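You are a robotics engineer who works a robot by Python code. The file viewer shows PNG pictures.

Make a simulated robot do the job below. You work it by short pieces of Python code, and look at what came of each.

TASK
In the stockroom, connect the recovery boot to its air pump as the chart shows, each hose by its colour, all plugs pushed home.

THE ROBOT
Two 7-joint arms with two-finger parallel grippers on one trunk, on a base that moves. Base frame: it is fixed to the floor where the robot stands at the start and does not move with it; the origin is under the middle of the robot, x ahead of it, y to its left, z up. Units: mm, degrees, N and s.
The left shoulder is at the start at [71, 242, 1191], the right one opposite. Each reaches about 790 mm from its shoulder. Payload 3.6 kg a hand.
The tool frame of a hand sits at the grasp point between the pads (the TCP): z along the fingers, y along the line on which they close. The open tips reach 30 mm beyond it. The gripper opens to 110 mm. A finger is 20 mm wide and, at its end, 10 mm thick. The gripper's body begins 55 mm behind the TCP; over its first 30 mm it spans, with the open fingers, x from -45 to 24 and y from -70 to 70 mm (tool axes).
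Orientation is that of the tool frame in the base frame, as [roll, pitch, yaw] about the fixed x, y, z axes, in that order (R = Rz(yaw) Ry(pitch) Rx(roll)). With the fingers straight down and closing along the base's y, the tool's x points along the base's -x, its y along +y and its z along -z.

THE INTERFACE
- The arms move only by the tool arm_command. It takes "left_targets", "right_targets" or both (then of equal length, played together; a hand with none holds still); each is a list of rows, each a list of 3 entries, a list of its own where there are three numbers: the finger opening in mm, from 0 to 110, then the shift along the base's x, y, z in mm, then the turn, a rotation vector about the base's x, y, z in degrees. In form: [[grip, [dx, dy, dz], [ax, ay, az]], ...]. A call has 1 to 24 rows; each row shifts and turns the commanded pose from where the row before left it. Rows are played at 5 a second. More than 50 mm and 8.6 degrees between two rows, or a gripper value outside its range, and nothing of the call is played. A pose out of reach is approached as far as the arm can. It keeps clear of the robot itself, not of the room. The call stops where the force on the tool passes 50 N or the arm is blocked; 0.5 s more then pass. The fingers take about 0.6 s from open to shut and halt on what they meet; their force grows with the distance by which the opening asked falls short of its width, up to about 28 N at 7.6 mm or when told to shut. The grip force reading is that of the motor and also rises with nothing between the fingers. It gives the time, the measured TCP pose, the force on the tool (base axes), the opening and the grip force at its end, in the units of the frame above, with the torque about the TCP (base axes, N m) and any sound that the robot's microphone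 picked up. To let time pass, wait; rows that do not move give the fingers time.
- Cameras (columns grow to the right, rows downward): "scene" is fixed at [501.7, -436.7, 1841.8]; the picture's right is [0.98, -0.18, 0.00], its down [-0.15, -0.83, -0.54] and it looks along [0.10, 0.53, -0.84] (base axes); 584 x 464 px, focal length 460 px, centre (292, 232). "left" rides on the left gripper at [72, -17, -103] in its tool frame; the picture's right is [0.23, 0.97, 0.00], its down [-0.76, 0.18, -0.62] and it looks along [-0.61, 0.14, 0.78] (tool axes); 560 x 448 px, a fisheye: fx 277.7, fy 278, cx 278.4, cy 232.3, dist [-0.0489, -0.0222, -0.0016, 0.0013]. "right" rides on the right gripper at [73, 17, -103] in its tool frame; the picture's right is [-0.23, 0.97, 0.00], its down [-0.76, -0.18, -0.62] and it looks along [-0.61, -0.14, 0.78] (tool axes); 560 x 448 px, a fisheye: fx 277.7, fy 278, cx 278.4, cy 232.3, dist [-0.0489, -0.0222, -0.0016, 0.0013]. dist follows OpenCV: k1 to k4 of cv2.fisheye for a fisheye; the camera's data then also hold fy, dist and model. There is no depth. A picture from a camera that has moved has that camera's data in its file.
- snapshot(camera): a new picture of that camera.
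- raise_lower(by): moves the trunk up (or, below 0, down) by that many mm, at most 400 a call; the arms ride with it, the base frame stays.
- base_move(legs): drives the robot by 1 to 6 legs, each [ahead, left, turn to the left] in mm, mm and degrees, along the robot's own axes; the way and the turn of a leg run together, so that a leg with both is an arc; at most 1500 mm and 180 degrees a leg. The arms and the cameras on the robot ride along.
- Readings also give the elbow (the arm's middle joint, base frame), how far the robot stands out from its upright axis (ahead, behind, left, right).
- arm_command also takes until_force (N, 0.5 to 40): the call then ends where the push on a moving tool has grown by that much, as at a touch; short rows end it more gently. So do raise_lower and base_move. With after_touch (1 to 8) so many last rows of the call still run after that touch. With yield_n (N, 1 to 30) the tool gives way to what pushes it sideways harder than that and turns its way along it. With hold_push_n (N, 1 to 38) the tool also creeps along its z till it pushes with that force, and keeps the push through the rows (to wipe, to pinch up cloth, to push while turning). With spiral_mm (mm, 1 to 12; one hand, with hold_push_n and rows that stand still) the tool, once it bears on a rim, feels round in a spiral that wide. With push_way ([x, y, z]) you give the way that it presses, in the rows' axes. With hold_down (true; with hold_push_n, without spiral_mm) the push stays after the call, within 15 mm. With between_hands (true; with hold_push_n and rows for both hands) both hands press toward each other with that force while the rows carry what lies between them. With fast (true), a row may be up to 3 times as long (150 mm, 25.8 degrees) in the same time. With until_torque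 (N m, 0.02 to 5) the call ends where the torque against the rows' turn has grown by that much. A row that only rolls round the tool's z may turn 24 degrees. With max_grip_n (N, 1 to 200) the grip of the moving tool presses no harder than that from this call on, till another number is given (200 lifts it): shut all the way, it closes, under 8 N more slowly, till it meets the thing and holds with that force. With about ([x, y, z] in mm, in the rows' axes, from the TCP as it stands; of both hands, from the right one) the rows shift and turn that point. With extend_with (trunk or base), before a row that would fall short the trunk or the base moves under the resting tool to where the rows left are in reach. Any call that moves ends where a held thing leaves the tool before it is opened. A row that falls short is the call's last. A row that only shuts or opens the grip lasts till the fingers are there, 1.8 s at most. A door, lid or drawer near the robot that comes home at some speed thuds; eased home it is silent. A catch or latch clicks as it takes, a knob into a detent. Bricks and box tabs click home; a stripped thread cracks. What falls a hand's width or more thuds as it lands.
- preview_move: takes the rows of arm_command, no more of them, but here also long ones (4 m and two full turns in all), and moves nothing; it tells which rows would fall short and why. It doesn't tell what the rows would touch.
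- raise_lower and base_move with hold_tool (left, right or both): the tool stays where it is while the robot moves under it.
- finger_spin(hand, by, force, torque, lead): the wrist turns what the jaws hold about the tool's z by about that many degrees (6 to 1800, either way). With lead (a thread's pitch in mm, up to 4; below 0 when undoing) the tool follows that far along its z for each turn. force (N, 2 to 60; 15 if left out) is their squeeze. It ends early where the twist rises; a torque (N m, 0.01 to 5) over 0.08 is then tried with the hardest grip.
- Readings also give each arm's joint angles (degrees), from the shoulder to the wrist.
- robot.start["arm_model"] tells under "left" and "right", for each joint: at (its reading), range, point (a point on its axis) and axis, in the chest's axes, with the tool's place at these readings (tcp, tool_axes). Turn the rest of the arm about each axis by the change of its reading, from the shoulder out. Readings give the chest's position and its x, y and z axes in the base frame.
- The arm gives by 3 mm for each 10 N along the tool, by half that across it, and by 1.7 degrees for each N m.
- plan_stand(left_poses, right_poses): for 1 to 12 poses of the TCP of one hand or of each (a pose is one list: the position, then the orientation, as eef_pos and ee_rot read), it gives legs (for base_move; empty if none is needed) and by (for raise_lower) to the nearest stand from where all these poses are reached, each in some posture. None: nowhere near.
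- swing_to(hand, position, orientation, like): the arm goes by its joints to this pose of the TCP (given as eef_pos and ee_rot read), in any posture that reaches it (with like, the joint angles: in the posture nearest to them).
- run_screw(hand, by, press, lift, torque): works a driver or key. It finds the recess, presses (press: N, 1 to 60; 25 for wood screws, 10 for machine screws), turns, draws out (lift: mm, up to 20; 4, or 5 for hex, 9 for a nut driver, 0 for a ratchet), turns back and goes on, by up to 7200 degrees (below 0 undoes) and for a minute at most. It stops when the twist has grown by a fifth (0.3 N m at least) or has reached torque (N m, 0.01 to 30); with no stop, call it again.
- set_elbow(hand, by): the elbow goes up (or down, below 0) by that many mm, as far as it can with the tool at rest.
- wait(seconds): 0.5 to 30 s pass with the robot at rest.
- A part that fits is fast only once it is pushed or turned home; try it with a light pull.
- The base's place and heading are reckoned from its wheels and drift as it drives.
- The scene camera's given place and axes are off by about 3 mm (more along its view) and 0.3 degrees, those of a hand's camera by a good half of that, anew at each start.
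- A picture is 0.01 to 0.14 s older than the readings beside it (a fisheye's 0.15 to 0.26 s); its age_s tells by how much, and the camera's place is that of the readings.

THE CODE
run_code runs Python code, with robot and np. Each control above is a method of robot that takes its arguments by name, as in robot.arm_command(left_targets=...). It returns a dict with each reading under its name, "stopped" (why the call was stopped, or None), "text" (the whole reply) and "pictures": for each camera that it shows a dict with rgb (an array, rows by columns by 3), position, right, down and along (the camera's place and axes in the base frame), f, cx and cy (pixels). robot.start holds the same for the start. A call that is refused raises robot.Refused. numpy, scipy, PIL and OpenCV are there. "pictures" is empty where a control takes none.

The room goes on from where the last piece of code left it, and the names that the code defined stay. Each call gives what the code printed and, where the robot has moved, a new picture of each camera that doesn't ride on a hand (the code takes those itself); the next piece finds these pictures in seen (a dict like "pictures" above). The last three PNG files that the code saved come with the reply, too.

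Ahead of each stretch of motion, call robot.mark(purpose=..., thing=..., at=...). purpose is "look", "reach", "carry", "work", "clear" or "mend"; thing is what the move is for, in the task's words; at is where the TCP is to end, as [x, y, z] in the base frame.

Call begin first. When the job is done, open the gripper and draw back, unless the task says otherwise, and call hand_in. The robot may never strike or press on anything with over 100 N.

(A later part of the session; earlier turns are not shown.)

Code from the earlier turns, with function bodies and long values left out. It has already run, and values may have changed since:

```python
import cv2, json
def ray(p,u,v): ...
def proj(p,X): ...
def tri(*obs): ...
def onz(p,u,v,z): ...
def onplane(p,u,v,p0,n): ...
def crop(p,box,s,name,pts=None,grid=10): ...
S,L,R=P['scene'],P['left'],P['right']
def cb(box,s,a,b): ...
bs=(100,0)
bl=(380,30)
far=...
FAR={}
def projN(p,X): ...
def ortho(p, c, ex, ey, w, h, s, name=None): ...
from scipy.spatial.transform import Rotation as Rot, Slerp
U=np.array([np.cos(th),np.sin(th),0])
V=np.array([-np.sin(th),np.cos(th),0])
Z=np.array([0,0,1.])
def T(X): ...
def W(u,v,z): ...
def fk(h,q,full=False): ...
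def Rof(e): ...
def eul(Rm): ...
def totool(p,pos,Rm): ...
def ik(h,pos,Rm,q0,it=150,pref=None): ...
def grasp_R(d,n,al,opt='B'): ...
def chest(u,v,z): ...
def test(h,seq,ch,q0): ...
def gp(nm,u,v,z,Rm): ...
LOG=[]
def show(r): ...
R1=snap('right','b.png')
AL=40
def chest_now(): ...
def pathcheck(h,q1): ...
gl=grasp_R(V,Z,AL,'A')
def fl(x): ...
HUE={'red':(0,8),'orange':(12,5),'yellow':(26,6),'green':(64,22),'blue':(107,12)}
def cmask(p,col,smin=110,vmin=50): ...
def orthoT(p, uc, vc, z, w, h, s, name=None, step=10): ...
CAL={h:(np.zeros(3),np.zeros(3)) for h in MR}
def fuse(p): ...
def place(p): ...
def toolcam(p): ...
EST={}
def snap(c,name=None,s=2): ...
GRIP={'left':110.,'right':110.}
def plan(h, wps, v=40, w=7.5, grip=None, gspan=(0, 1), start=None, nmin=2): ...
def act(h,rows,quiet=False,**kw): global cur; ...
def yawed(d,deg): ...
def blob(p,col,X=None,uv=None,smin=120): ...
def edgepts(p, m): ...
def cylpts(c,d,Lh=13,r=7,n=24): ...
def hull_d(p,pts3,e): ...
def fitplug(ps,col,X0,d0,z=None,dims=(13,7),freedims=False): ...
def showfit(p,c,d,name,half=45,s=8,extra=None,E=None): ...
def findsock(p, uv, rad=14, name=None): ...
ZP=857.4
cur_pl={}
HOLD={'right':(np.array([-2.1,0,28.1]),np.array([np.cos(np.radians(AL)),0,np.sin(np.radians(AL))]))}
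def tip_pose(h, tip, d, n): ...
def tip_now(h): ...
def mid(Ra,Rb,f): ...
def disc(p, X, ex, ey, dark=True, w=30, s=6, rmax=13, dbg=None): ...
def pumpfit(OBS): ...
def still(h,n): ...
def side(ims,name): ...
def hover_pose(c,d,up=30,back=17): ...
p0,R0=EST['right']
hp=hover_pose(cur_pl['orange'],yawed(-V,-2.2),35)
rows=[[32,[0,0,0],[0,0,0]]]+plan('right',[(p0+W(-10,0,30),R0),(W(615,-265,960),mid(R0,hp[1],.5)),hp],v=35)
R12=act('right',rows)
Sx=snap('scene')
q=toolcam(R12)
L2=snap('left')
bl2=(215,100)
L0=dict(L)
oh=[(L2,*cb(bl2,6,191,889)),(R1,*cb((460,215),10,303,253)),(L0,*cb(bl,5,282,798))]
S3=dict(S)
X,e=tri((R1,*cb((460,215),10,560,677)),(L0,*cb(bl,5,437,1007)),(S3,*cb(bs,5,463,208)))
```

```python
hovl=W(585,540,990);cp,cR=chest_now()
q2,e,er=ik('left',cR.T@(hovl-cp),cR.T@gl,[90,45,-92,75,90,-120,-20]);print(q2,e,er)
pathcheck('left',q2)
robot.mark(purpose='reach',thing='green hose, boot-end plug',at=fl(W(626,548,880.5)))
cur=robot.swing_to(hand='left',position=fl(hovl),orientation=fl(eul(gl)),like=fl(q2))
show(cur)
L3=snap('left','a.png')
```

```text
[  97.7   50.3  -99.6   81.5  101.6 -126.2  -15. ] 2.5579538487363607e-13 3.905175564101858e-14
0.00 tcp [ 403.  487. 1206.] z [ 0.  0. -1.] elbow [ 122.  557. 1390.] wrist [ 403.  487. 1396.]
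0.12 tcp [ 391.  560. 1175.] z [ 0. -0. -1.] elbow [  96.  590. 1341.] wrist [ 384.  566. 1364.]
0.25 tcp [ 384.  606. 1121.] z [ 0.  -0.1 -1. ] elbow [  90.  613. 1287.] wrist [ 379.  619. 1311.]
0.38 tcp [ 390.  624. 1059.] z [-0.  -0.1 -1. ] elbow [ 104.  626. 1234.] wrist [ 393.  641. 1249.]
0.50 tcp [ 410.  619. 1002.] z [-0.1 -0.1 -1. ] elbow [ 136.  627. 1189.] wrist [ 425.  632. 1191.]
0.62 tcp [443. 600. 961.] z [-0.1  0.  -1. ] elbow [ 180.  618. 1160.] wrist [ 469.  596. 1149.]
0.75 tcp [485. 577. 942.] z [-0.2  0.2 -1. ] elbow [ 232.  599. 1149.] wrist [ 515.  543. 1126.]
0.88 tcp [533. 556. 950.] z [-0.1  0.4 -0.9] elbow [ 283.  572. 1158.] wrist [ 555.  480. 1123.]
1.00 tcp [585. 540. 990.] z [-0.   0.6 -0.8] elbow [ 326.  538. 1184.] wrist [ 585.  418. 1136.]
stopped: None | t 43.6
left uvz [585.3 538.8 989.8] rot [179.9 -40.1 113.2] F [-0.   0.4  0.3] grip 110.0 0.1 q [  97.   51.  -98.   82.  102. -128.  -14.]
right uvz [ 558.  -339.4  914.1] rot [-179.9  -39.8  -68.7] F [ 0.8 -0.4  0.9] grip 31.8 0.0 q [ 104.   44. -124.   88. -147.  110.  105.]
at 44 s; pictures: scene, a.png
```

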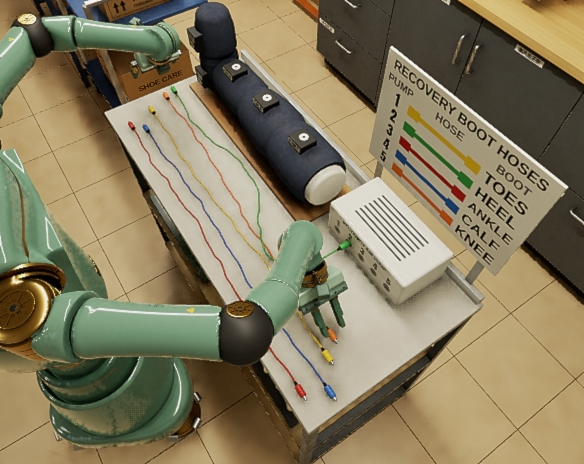

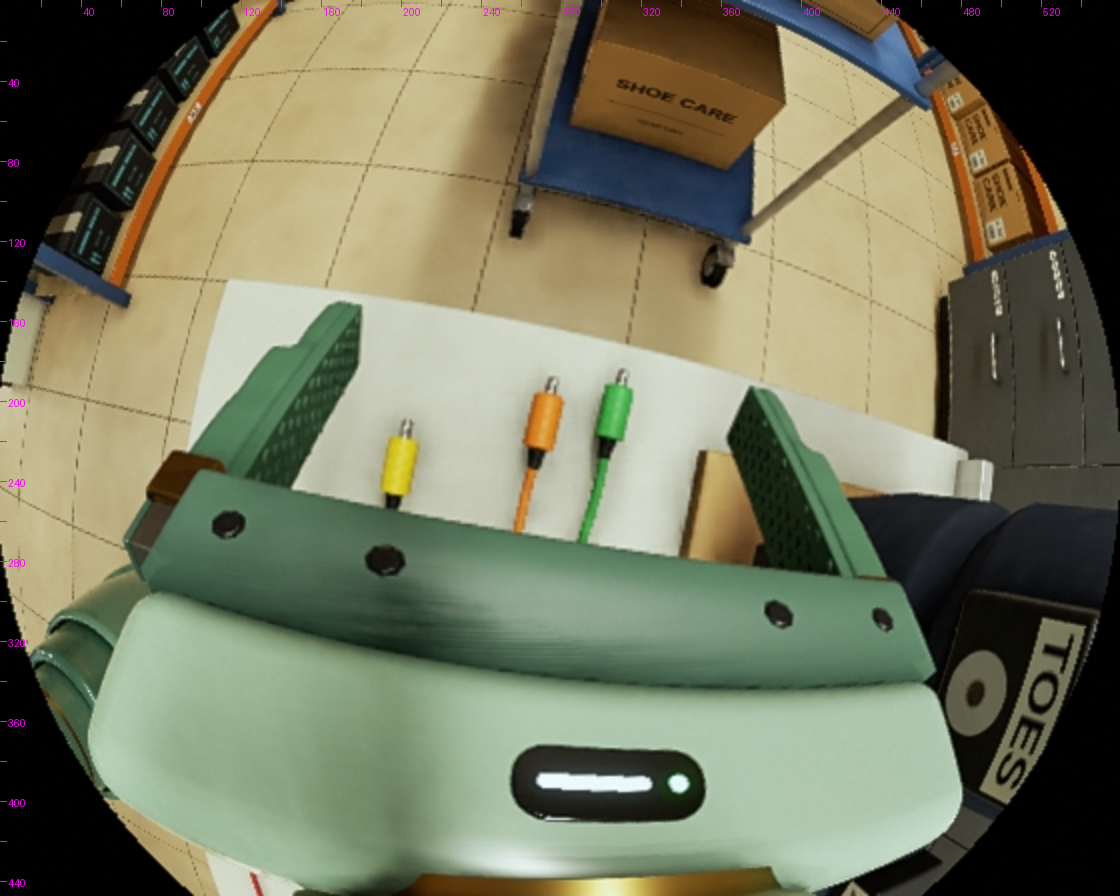

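```python
q=toolcam(L3)
pts=[[x,y,z] for x in(-10,10) for y in(-55,55) for z in(30,0)]
a=crop({**q,'rgb':L3['rgb']},(140,135,200,215),8,None,pts);b=crop({**q,'rgb':L3['rgb']},(350,175,410,255),8,None,pts);side([a,b],'a.png')
for a in [(203,472),(913,584)]: print(onplane(q,a[0]/2-.5,a[1]/2-.5,[0,0,-55],Z))
for k,X0 in(('green',W(626,565,ZP)),('orange',W(593,555,ZP)),('yellow',W(530,521,ZP))):
    c_,d_,yw,dm,rms=fitplug([L3],k,X0,V,z=ZP);cur_pl['f'+k]=c_;print(k,T(c_),round(yw,1),round(rms,2))
uv,r_,X=disc(L3,onplane(L3,487.5,346,W(689,0,0),U),-V,-Z,dark=False);print(uv,r_,T(X))
OT=[(L3,*uv),(R1,*cb((460,215),10,560,677)),(L0,*cb(bl,5,437,1007))]
X,e=tri(*OT);print(T(X),e)
orthoT(L3,610,555,ZP,100,100,9,'b.png')
```

```text
[ 23.3 -54.1 -55. ]
[ 23.6  56.8 -55. ]
green [626.2 566.6 857.4] 2.6 2.68
orange [594.4 557.2 857.4] -2.6 0.35
yellow [531.3 525.  857.4] -0.9 0.41
[487.3 346.5] 10.958185644155737 [ 689.   494.4 1039.9]
[ 694.   492.4 1036.6] [0.6, 1.6, 1.8]
at 44 s; pictures: a.png, b.png
```

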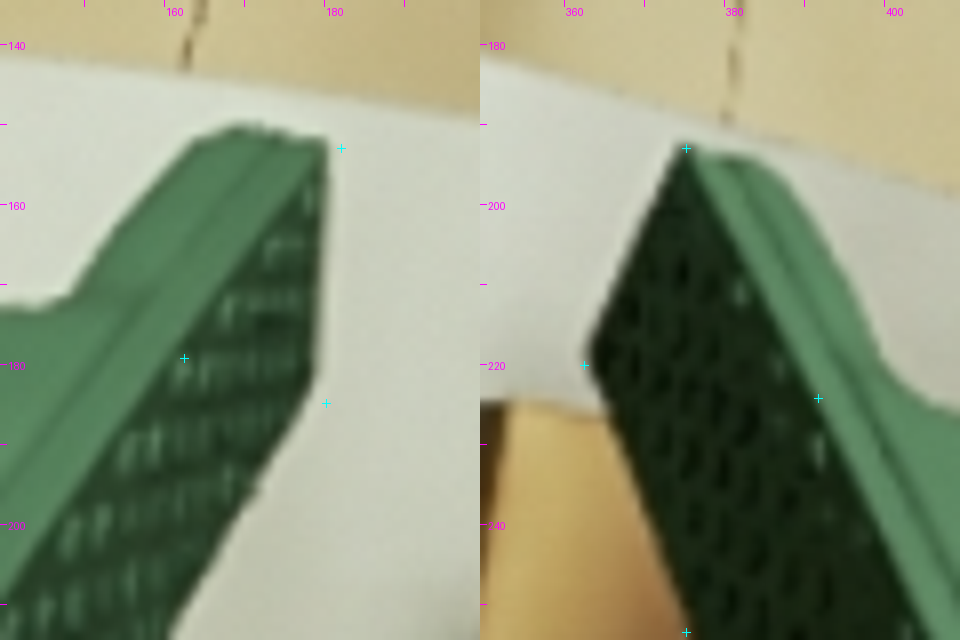

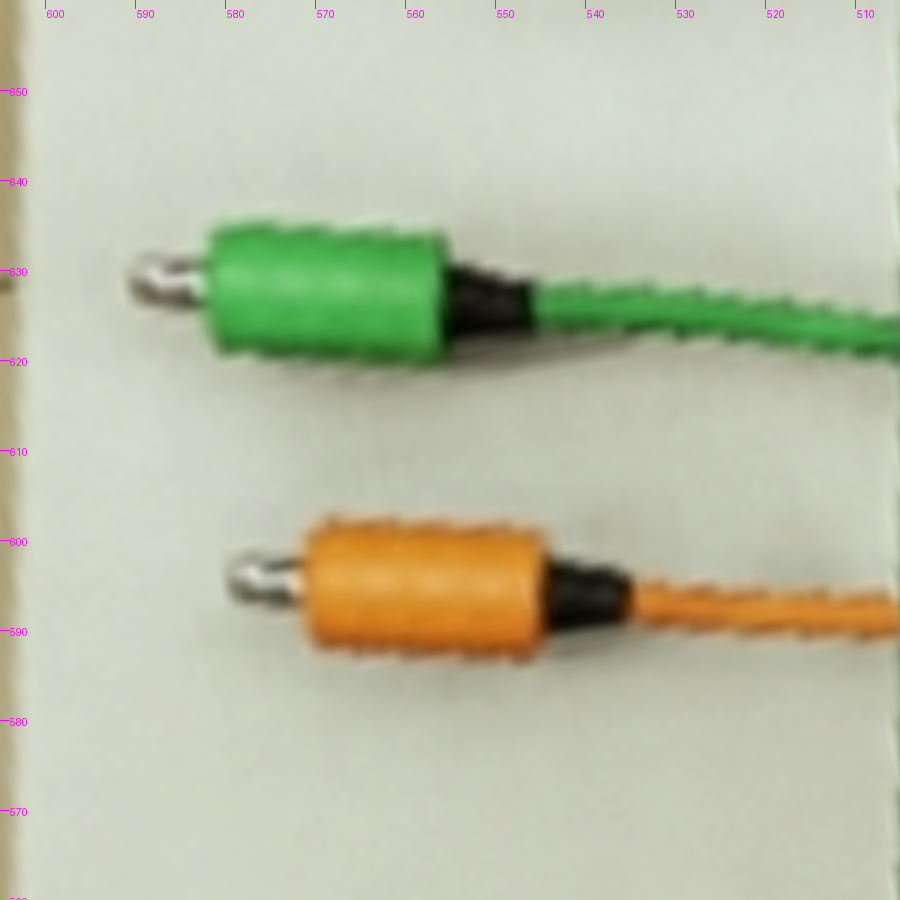

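```python
def cmask(p,col,smin=110,vmin=85):
    hsv=cv2.cvtColor(p['rgb'],cv2.COLOR_RGB2HSV).astype(int);h0,dh=HUE[col]
    d=np.abs((hsv[...,0]-h0+90)%180-90)
    m=(d<=dh)&(hsv[...,1]>smin)&(hsv[...,2]>vmin)
    k=cv2.getStructuringElement(cv2.MORPH_ELLIPSE,(3,3))
    return cv2.morphologyEx(m.astype('u1'),cv2.MORPH_OPEN,k)>0
CAL['left']=(np.array([0,.4,0]),np.zeros(3))
for p in LOG:
    if p['cam']!='scene':place(p)
c,d,yw,dm,rms=fitplug([L3],'green',W(627,568,ZP),V,z=ZP);print(T(c),yw,rms)
assert abs(yw+3.5)<2.5
hp=hover_pose(c,d,24)
L4=act('left',plan('left',[hp],v=25,grip=24,gspan=(0,.6)))
c,d,yw,dm,rms=fitplug([L4],'green',c,V,z=ZP);print(T(c),yw,rms)
crop(L4,(0,0,560,448),2,'a.png',grid=20);showfit(L4,c,d,'b.png',half=60,s=7)
```

```text
[626.3 566.8 857.4] 7.143446024104506 2.673452373087905
Traceback (most recent call last):
  File "code35", line 12, in <module>
    assert abs(yw+3.5)<2.5
           ^^^^^^^^^^^^^^^
AssertionError
at 44 s; pictures: none, as the robot has not moved
```

```python
cen,m=blob(L3,'green',W(627,568,ZP))
showfit(L3,W(627.4,568.6,ZP),yawed(V,-3.5),'a.png',E=edgepts(L3,m))
hsv=cv2.cvtColor(L3['rgb'],cv2.COLOR_RGB2HSV);print(hsv[194:218:2,298:318:2].transpose(2,0,1))
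```

```text
[[[ 37  38  53  60  61  61  61  60  58  52]
  [ 35  40  56  61  62  62  61  61  61  57]
  [ 34  44  58  62  62  61  61  62  61  56]
  [ 34  49  59  61  61  61  61  61  60  55]
  [ 35  51  60  61  61  61  61  61  59  51]
  [ 37  54  60  61  61  61  61  61  59  46]
  [ 40  56  61  62  61  60  61  61  57  44]
  [ 46  58  61  61  61  60  62  61  53  42]
  [ 49  59  61  61  61  61  61  60  53  39]
  [ 52  59  60  61  60  61  61  58  49  39]
  [ 54  59  61  60  60  61  61  57  46  39]
  [ 54  59  61  60  61  61  61  56  44  38]]

 [[ 24  29  89 153 155 138 115 125 101  45]
  [ 26  36 109 153 154 135 111 131 146  70]
  [ 30  49 150 154 149 128 115 140 148  69]
  [ 34  69 156 154 148 120 118 145 142  60]
  [ 39  96 155 152 142 110 118 148 121  39]
  [ 42 134 158 149 137 115 129 148 111  29]
  [ 56 160 156 158 132 113 135 150  92  26]
  [ 75 153 157 153 123 110 142 144  56  22]
  [103 166 153 149 125 123 148 137  38  17]
  [129 161 155 145 122 132 153 119  33  20]
  [144 158 153 140 119 138 156  97  29  20]
  [155 142 142 132 126 144 151  67  21  19]]

 [[194 192 140 143 168 183 195 176 176 199]
  [187 179 129 155 176 187 202 189 169 189]
  [178 162 109 162 182 188 197 186 171 189]
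  [167 136 121 167 178 194 197 183 163 191]
  [164 117 133 174 181 201 196 178 164 204]
  [162 101 139 176 184 198 191 177 158 208]
  [142  97 149 168 186 199 187 170 164 210]
  [123 118 156 172 190 201 181 161 200 209]
  [106 118 167 175 188 190 177 155 213 207]
  [103 133 165 176 190 185 170 161 214 208]
  [110 145 170 177 193 179 162 165 211 208]
  [ 99 147 169 182 190 177 160 186 209 206]]]
at 44 s; pictures: a.png
```

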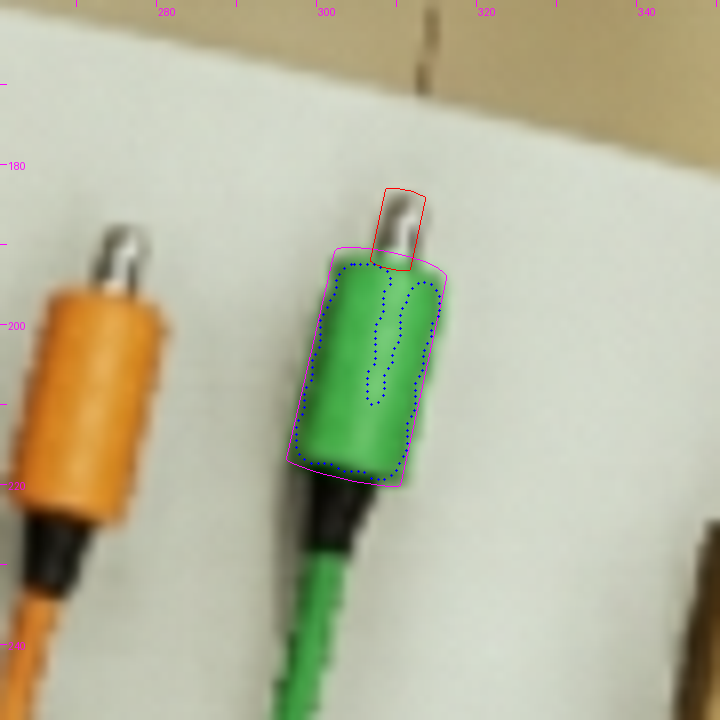

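```python
SMIN={'green':90,'blue':95,'red':120,'orange':125,'yellow':125}
def blob(p,col,X=None,uv=None,smin=None):
    m=cmask(p,col,smin or SMIN[col]).astype('u1');n,lab,stt,cen=cv2.connectedComponentsWithStats(m,connectivity=4)
    if uv is None: uv=proj(p,X)
    ok=[i for i in range(1,n) if stt[i,4]>25]
    i=min(ok,key=lambda i:np.linalg.norm(cen[i]-uv));mm=np.zeros_like(m)
    cv2.fillConvexPoly(mm,cv2.convexHull(np.argwhere(lab==i)[:,::-1].astype('i4')),1)
    return np.argwhere(mm)[:,::-1].mean(0),mm>0
c,d,yw,dm,rms=fitplug([L3],'green',W(627,568,ZP),V,z=ZP);print(T(c),yw,rms)
assert abs(yw+3.5)<2.5 and rms<1
hp=hover_pose(c,d,24)
L4=act('left',plan('left',[hp],v=25,grip=24,gspan=(0,.6)))
c,d,yw,dm,rms=fitplug([L4],'green',c,V,z=ZP);print(T(c),yw,rms)
crop(L4,(0,0,560,448),2,'a.png',grid=20);showfit(L4,c,d,'b.png',half=60,s=7)
```

```text
[627.5 568.2 857.4] -3.090131404728347 0.6270913313391467
left n 6 stopped: None t 45.2 | uvz [626.7 552.5 904.7] F [ 0.1 -0.8 -0.4] grip 23.5 0.1 q [  86.   42.  -96.   62.   85. -108.  -31.]
   ["left joints allow a turn about the tool's z of: [140.0, -200.0]"]
[629.5 570.1 857.4] -3.580872591672912 0.9399211883927083
at 45 s; pictures: scene, a.png, b.png
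```

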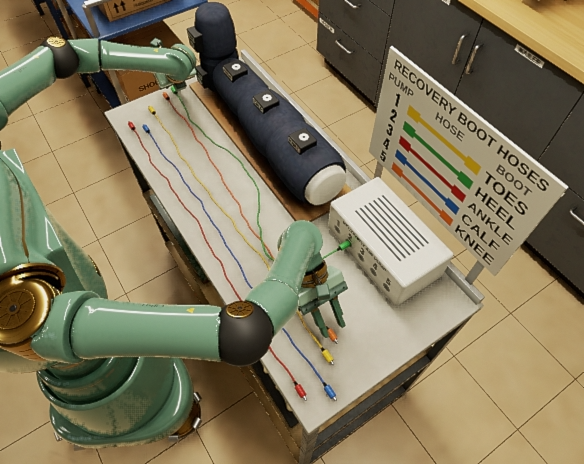

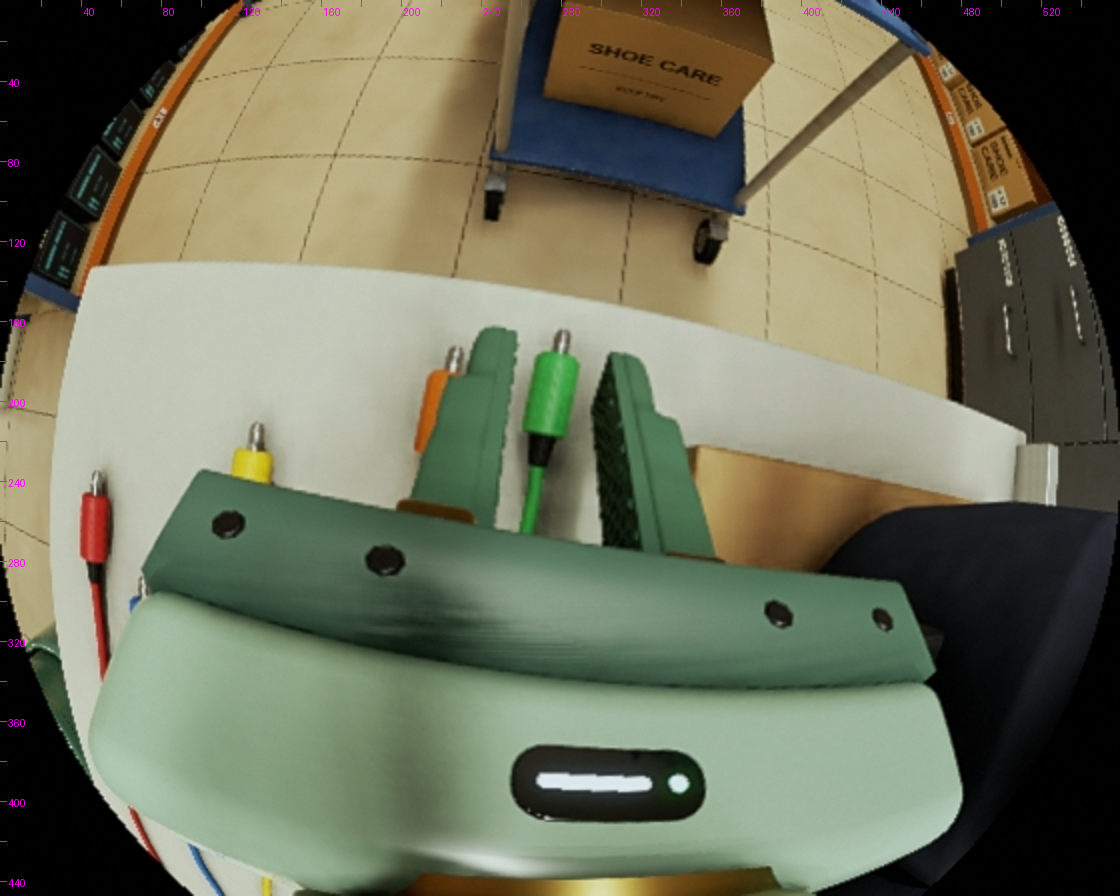

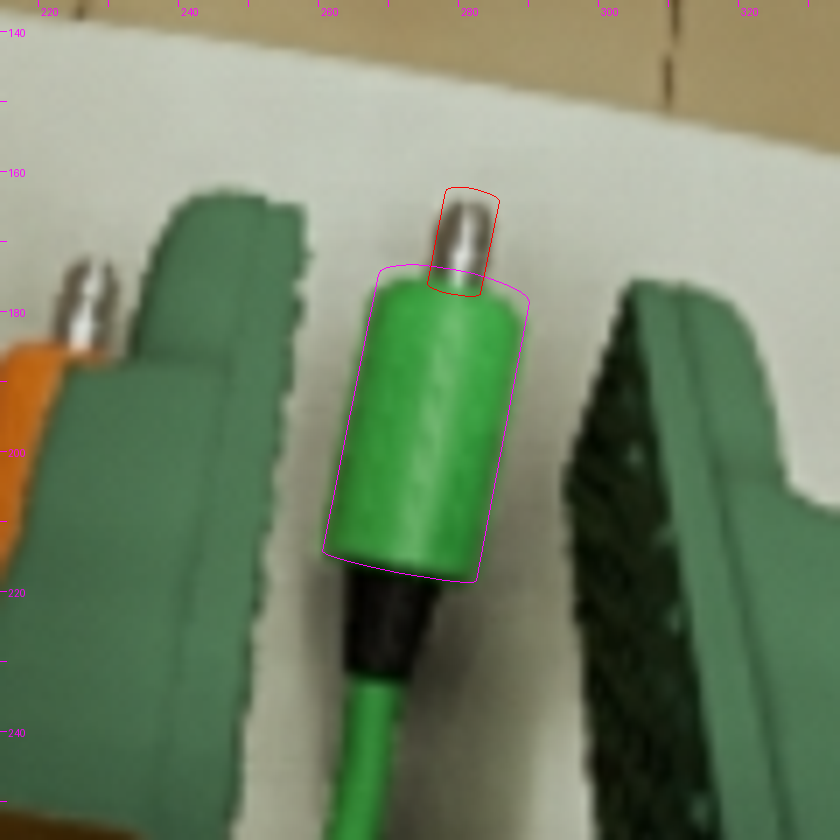

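```python
def descend(h,c,d,ztouch,grip,back=17,guard=3,over=1.5):
    g=grasp_R(d,Z,AL,'A');tg=c-back*d;p0,R0=EST[h]
    dxy=(tg-p0)*[1,1,0];dr=np.degrees(Rot.from_matrix(g@R0.T).as_rotvec())
    D=p0[2]-(ztouch-over);tail=[3,2,1.5,1.5] if over>0 else [3,1.5]
    n=max(2,int(np.ceil((D-sum(tail))/5)));dz=[(D-sum(tail))/n]*n+tail
    rows=[[grip,fl(dxy/2*(i<2)-Z*a),fl(dr/2*(i<2))] for i,a in enumerate(dz)]
    return act(h,rows,until_force=guard)
L5=descend('left',c,d,880,24,back=17.5,over=3.5)
c,d,yw,dm,rms=fitplug([L5],'green',c,V,z=L5['P'][2]-22.5);print(T(c),yw,rms,'in tool',L5['R'].T@(c-L5['P']),L5['R'].T@d*100)
showfit(L5,c,d,'b.png',half=60,s=7)
```

```text
left n 9 stopped: stopped in row 9 (left hand): the force on the tool changed by as much as was asked; the commanded pose now lies on the row's line, as far along as the tool got t 47.6 | uvz [628.5 551.7 880.6] F [-1.5  0.8  2.3] grip 23.6 0.3 q [  83.   40.  -96.   60.   82. -103.  -33.]
   ["left joints allow a turn about the tool's z of: [140.0, -210.0]", "stopped in row 9 (left hand): the force on the tool changed by as much as was asked; the commanded pose now lies on the row's line, as far along as the tool got"]
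[629.2 568.6 858.1] -3.1681799134422217 1.0866268012151605 in tool [-1.6 -0.4 28.1] [76.5 -0.8 64.4]
at 48 s; pictures: scene, b.png
```

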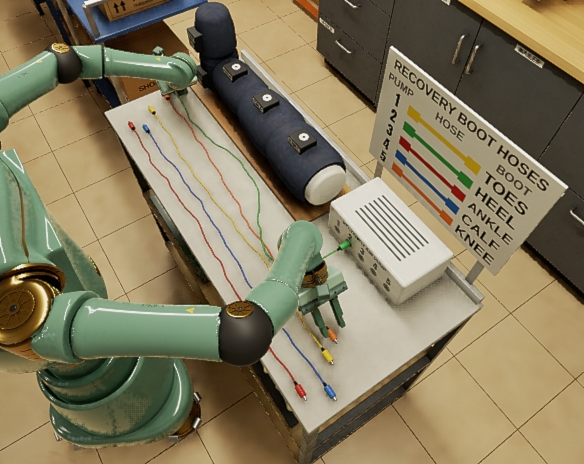

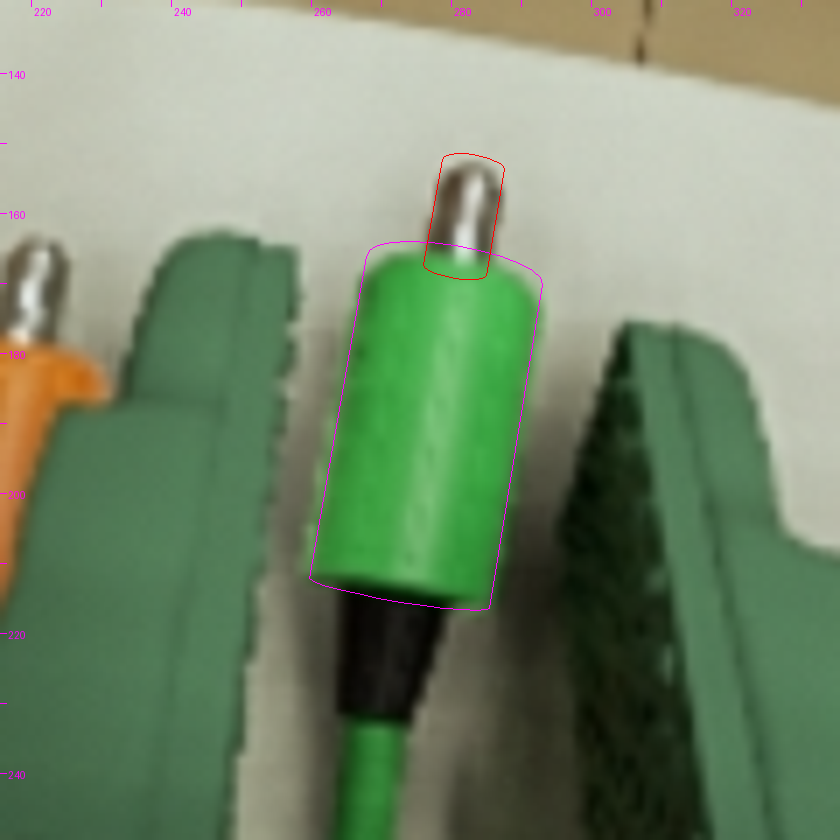

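```python
ct=L5['R'].T@(c-L5['P'])
L6=act('left',[[18,[0,0,.7],[0,0,0]],[0,[0,0,0],[0,0,0]]])
DT=np.array([np.cos(np.radians(AL)),0,np.sin(np.radians(AL))]);NT=np.array([DT[2],0,-DT[0]])
TIP=22.
HOLD['left']=(np.array([ct[0],0,ct[2]])-.4*NT,DT)
def showhold(p,name,box=(225,130,335,250),s=8):
    h=p['cam'];c_t,d_t=HOLD[h];q={**toolcam(p),'rgb':p['rgb']}
    return showfit(q,c_t,d_t,name,half=55,s=s,extra=[c_t+TIP*d_t])
showhold(L6,'a.png')
HEEL=W(692,492,913);pre=tip_pose('left',HEEL-30*U,U,Z);p0,R0=EST['left']
wps=[(p0+W(-5,0,30),mid(R0,pre[1],.04)),(W(606,520,945),mid(R0,pre[1],.6)),pre]
rows=plan('left',wps,v=30);print(len(rows),T(pre[0]));print(robot.preview_move(left_targets=rows)['text'])
```

```text
left n 2 stopped: None t 48.8 | uvz [628.7 552.1 879.9] F [ 0.2 -0.1 -0.1] grip 13.6 27.5 q [  83.   41.  -96.   60.   82. -103.  -33.]
   ["left joints allow a turn about the tool's z of: [140.0, -210.0]"]
13 [623.2 492.  935.9]
every row is in reach
at 49 s; pictures: scene, a.png
```

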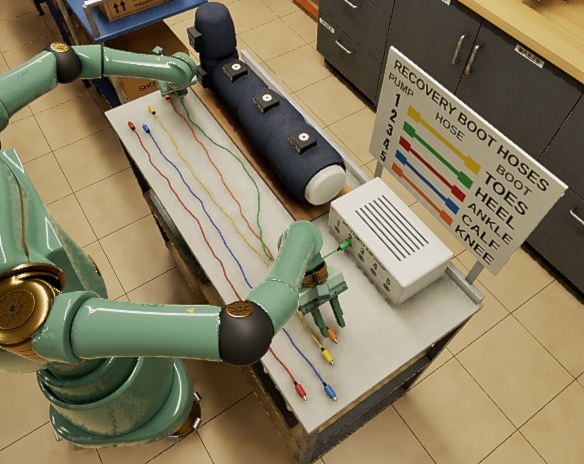

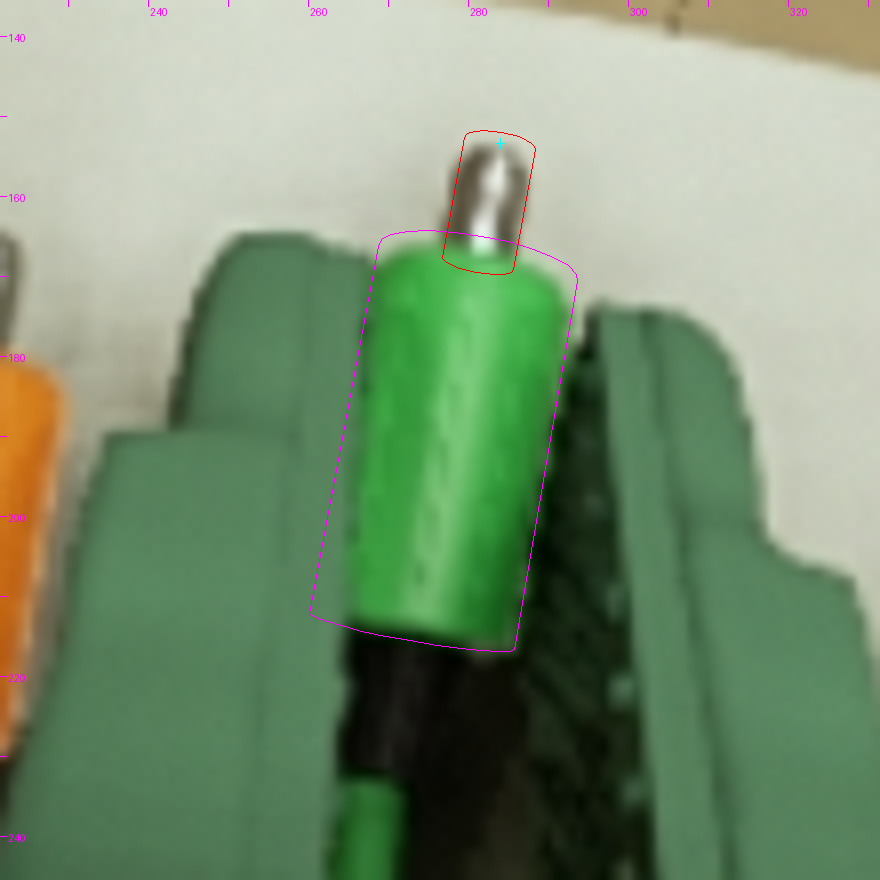

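```python
CAL['left']=(np.array([0,.7,0]),np.zeros(3))
for p in LOG:
    if p['cam']!='scene':place(p)
robot.mark(purpose='carry',thing='green hose plug to the boot\'s HEEL socket',at=fl(pre[0]+30*U))
L7=act('left',rows)
print(T(tip_now('left')[0]))
crop(L7,(0,0,560,448),2,'a.png',grid=20,pts=[HEEL]);showhold(L7,'b.png')
```

```text
left n 13 stopped: None t 51.6 | uvz [622.9 492.  935.8] F [ 0.3  0.1 -0.1] grip 13.6 28.6 q [  88.   69.  -96.   97.   70.  -48. -124.]
   ["left joints allow a turn about the tool's z of: [50.0, -300.0]"]
[661.8 491.9 912.9]
at 52 s; pictures: scene, a.png, b.png
```

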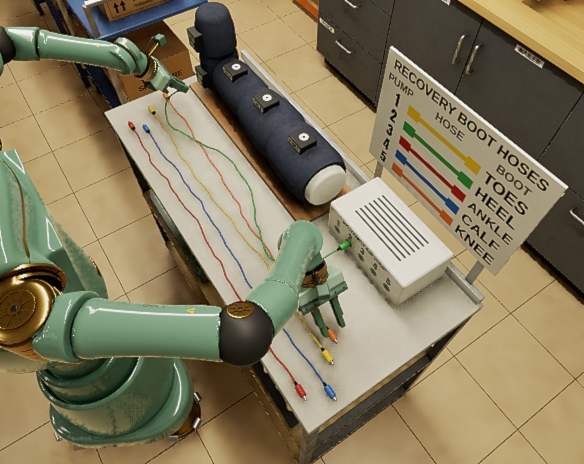

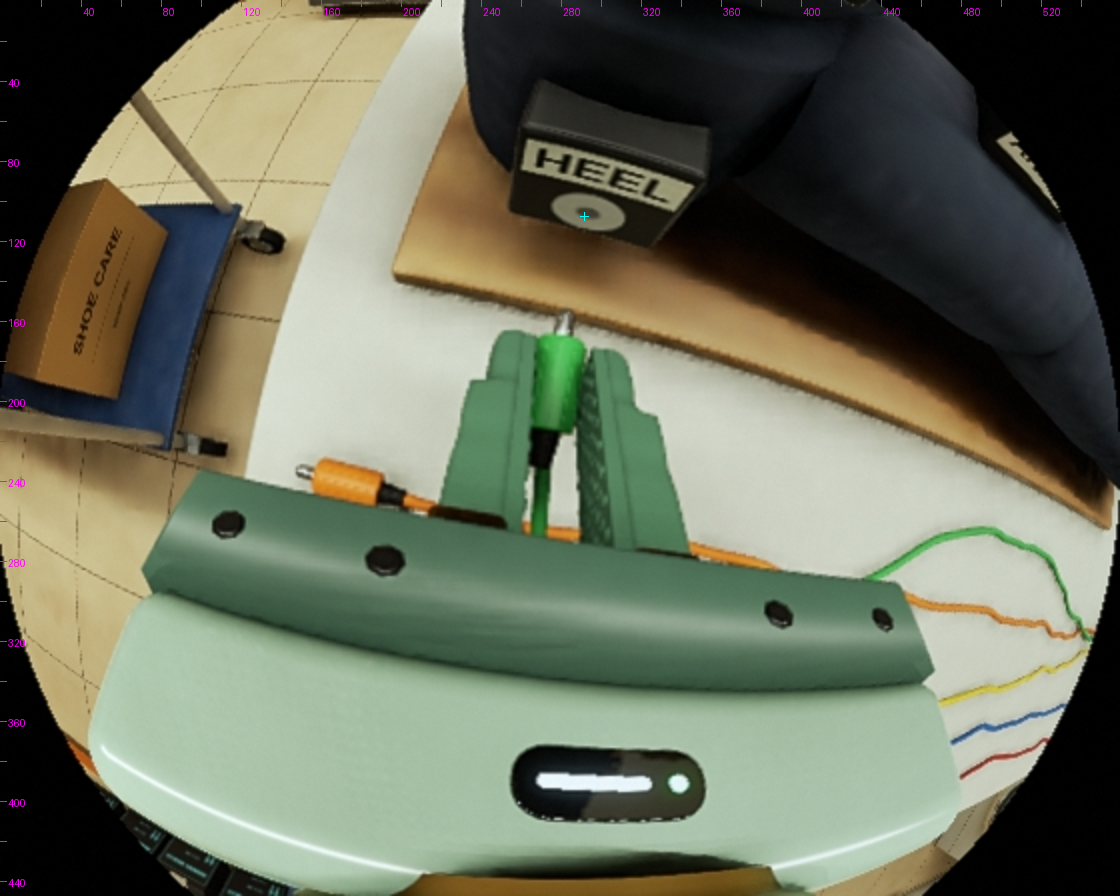

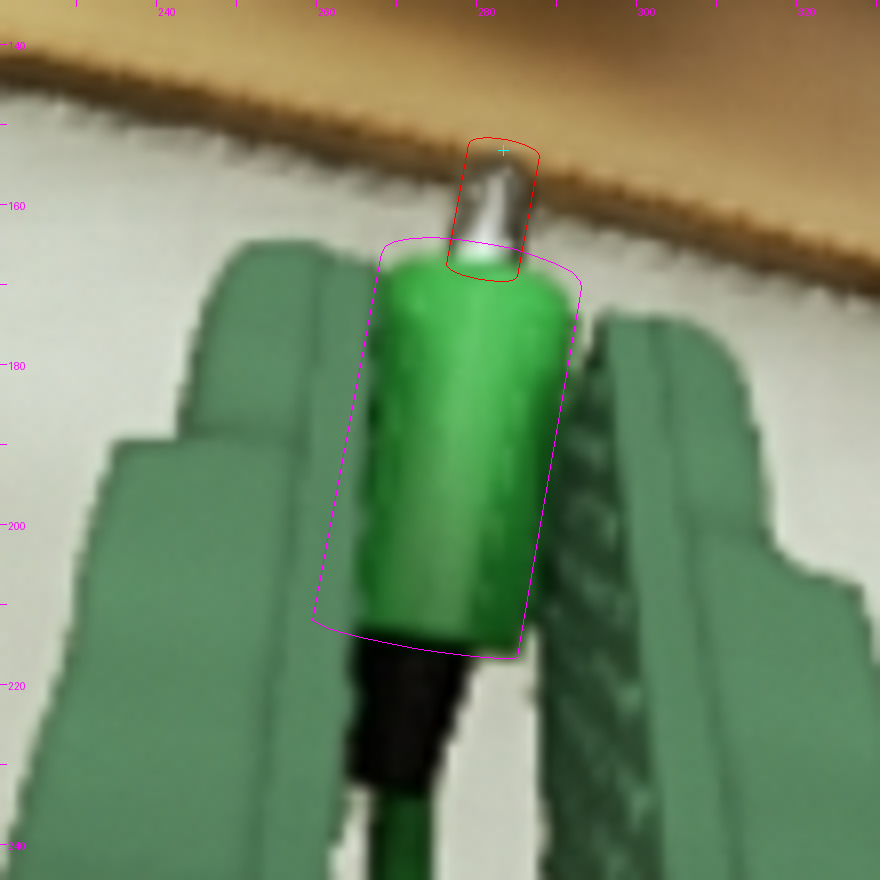

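```python
uv,r_,X=disc(L7,HEEL,-V,-Z,dark=False);print(uv,r_,T(X))
o=L7['position'];print('by size 11:',T(o+(X-o)*11/r_),' 11.15:',T(o+(X-o)*11.15/r_))
OH=[(L7,*uv),(L2,*cb(bl2,6,191,889)),(R1,*cb((460,215),10,303,253)),(L0,*cb(bl,5,282,798))]
X,e=tri(*OH);print(T(X),e)
ortho(L7,X+Z*8,-V,-Z,70,70,12,'a.png')
crop(L7,(245,35,365,135),9,'b.png')
```

```text
[293.8 106. ] 10.866375594338372 [692.  491.4 915.7]
by size 11: [693.  491.2 913.9]  11.15: [694.1 491.  911.9]
[692.2 491.8 912.2] [1.7, 1.8, 1.4, 1.3]
at 52 s; pictures: a.png, b.png
```

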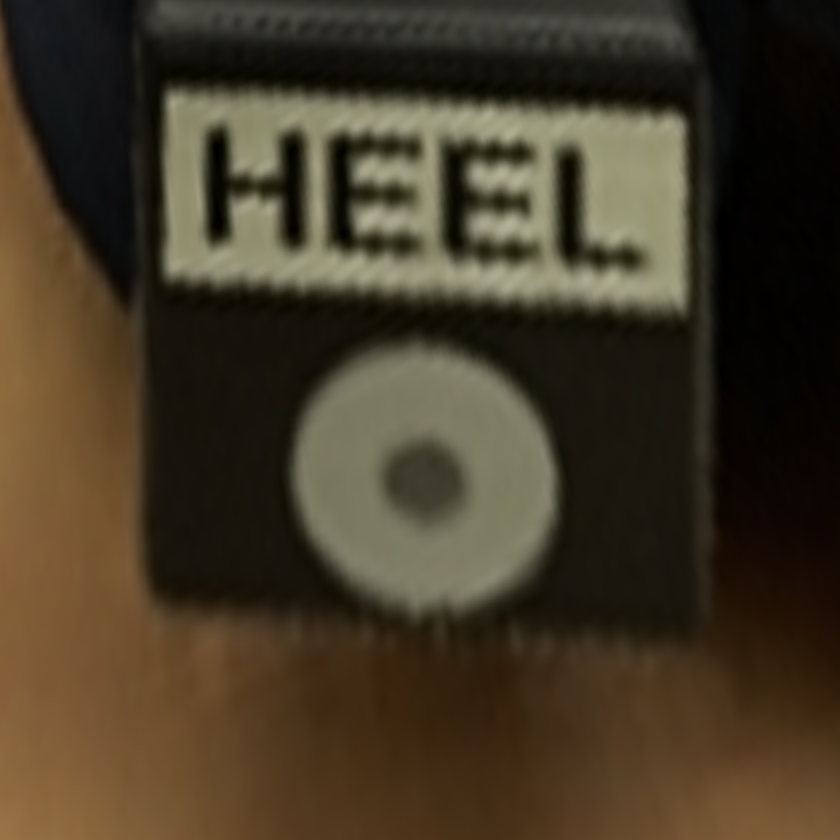

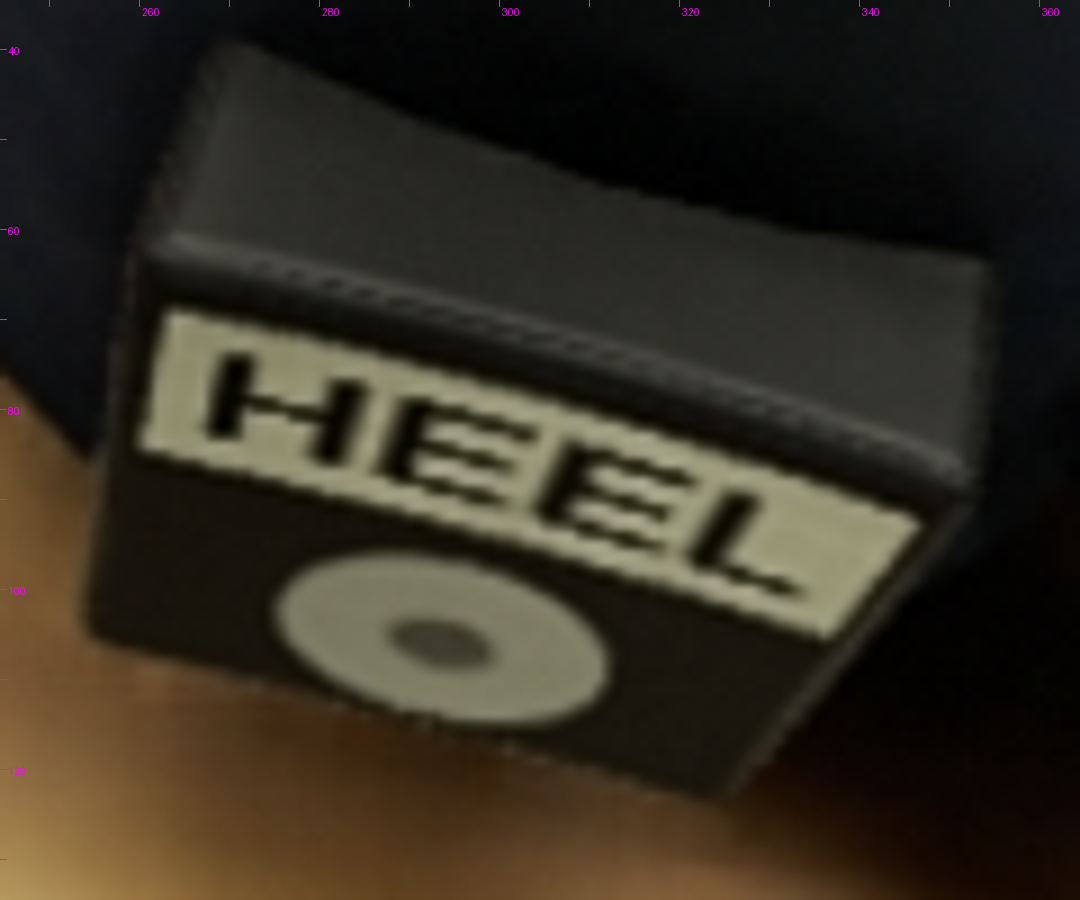

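```python
def heading(p,a,b,z):
    A,B=onz(p,*a,z),onz(p,*b,z);e=T(B-A);return np.degrees(np.arctan2(e[0],-e[1])),np.linalg.norm(e)
print(heading(L7,cb((245,35),9,139,450),cb((245,35),9,830,640),928),heading(L7,cb((245,35),9,168,309),cb((245,35),9,921,520),944))
print('board',heading(L7,(196.5,138.3),(553,264),851+5))
HN=yawed(U,-1.9);HEEL=W(693.2,491.2,913.2)
L8=act('left',plan('left',[tip_pose('left',HEEL-5*HN,HN,Z)],v=12))
t_,d_=tip_now('left');print('tip',T(t_),T(d_)*100)
uv8,r_,X=disc(L8,HEEL,yawed(HN,-90),-Z,dark=False);print(uv8,r_,T(X));o=L8['position'];print('by size 11:',T(o+(X-o)*11/r_))
print([T(a) if i==0 else a for i,a in enumerate(tri((L7,*uv),(L8,*uv8)))])
crop(L8,(235,105,335,205),10,'a.png',pts=[t_,t_+5*d_,HEEL])
```

```text
(np.float64(-2.149906152507401), np.float64(44.21490733969318)) (np.float64(-1.8277626291159474), np.float64(44.0256172865059))
board (np.float64(-2.1549923434116476), np.float64(643.8118998640578))
left n 4 stopped: None t 52.7 | uvz [648.4 492.4 938.4] F [-0.7  0.6  0.3] grip 13.6 28.4 q [  88.   65.  -95.   90.   75.  -46. -132.]
   ["left joints allow a turn about the tool's z of: [40.0, -310.0]"]
tip [687.2 491.2 915.5] [99.9 -3.2  0.1]
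[281.8 141. ] 10.769607500503136 [693.3 493.5 918.5]
by size 11: [694.5 493.2 915.4]
[array([699.4, 490.8, 902.3]), [1.0, 1.0]]
at 53 s; pictures: scene, a.png
```

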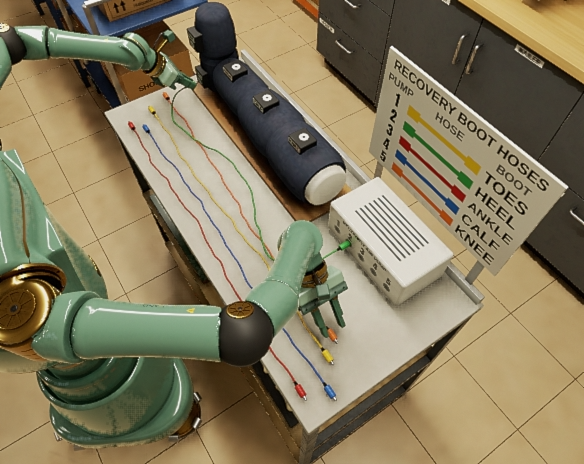

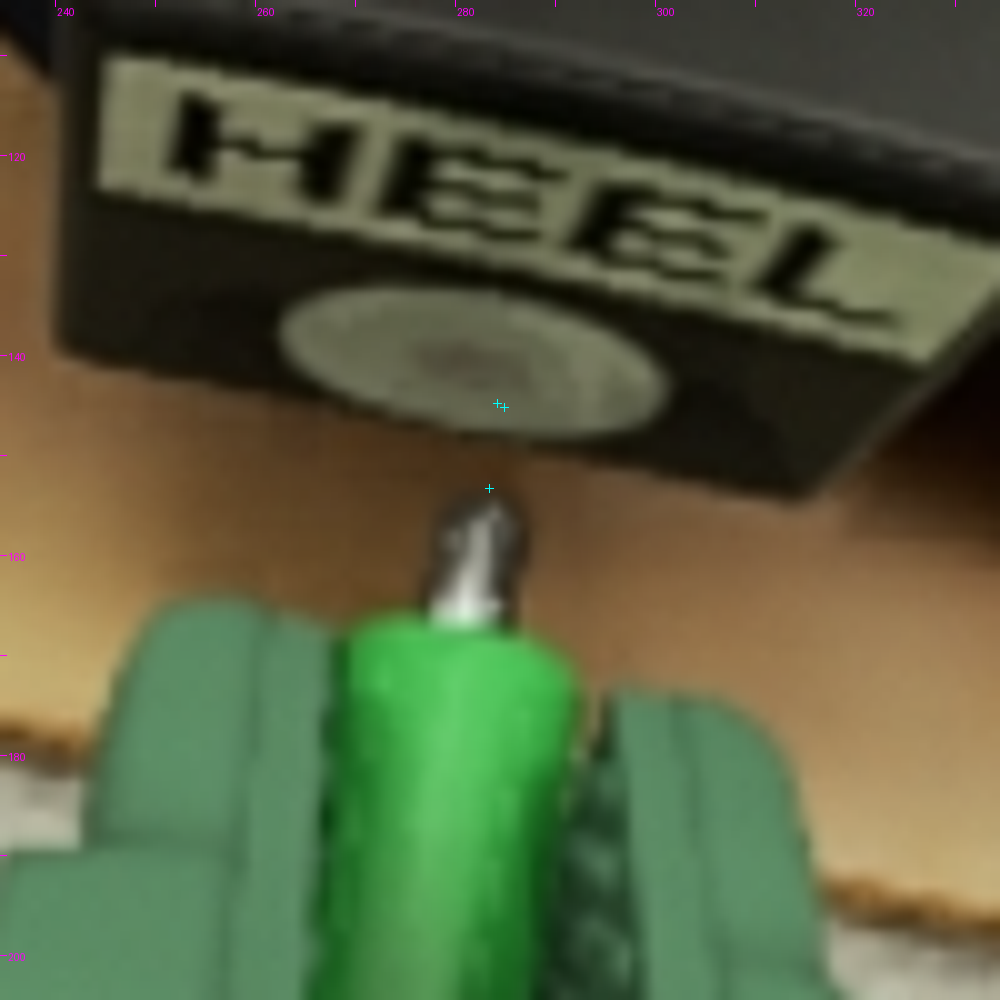

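```python
def rel_by_label(p,uvh,corners,N,w=44.):
    X=onplane(p,*uvh,HEEL,N);C=[onplane(p,*a,X,N) for a in corners];o=p['position']
    ww=np.linalg.norm(C[1]-C[0]);return o+(X-o)*w/ww,[T(a-X) for a in C]
X7,C=rel_by_label(L7,uv,[cb((245,35),9,139,450),cb((245,35),9,830,640)],HN);print(T(X7),C)
X8,C=rel_by_label(L8,uv8,[cb((235,105),10,96,186),cb((235,105),10,926,362)],HN);print(T(X8),C,'rel',T(X8-t_))
ortho(L8,X8+Z*8,yawed(HN,-90),-Z,70,70,12,'a.png')
```

```text
[693.3 491.1 913.3] [array([ 0.7, 22.1, 15.5]), array([ -0.7, -21.8,  15.2])]
[694.4 493.2 915.6] [array([ 0.7, 21.7, 14.7]), array([ -0.7, -21.4,  15.8])] rel [7.2 2.  0.1]
at 53 s; pictures: a.png
```

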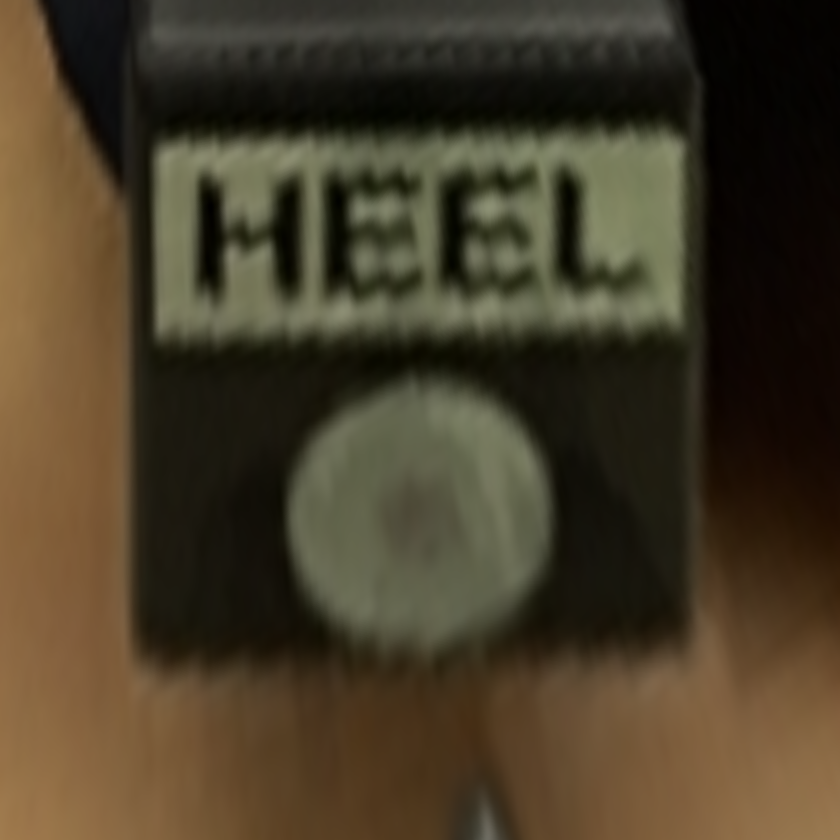

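```python
def feed(h,rel,N,force=5):
    gap=rel@N;lat=rel-gap*N;n=int(np.ceil((gap+8)/1.6))
    rows=[[0,fl(N*(1.6 if i else .8)+(lat if i==0 else 0)),[0,0,0]] for i in range(n+1)]
    return act(h,rows,until_force=force)
robot.mark(purpose='work',thing='push green hose plug home in the HEEL socket',at=fl(EST['left'][0]+16*HN))
Pb=EST['left'][0]
L9=feed('left',X8-t_+W(0,-.3,0),HN)
print('moved',T(EST['left'][0]-Pb))
t9,d_=tip_now('left')
crop(L9,(235,115,335,215),10,'a.png',pts=[t9])
```

```text
left n 11 stopped: stopped in row 9 (left hand): the force on the tool changed by as much as was asked; the commanded pose now lies on the row's line, as far along as the tool got t 55.0 | uvz [658.7 494.  937.9] F [-0.5  0.3  1.2] grip 13.6 27.8 q [  88.   64.  -95.   87.   76.  -46. -134.]
   ["left joints allow a turn about the tool's z of: [40.0, -310.0]", "stopped in row 9 (left hand): the force on the tool changed by as much as was asked; the commanded pose now lies on the row's line, as far along as the tool got"]
moved [10.4  1.6 -0.4]
at 55 s; pictures: scene, a.png
```

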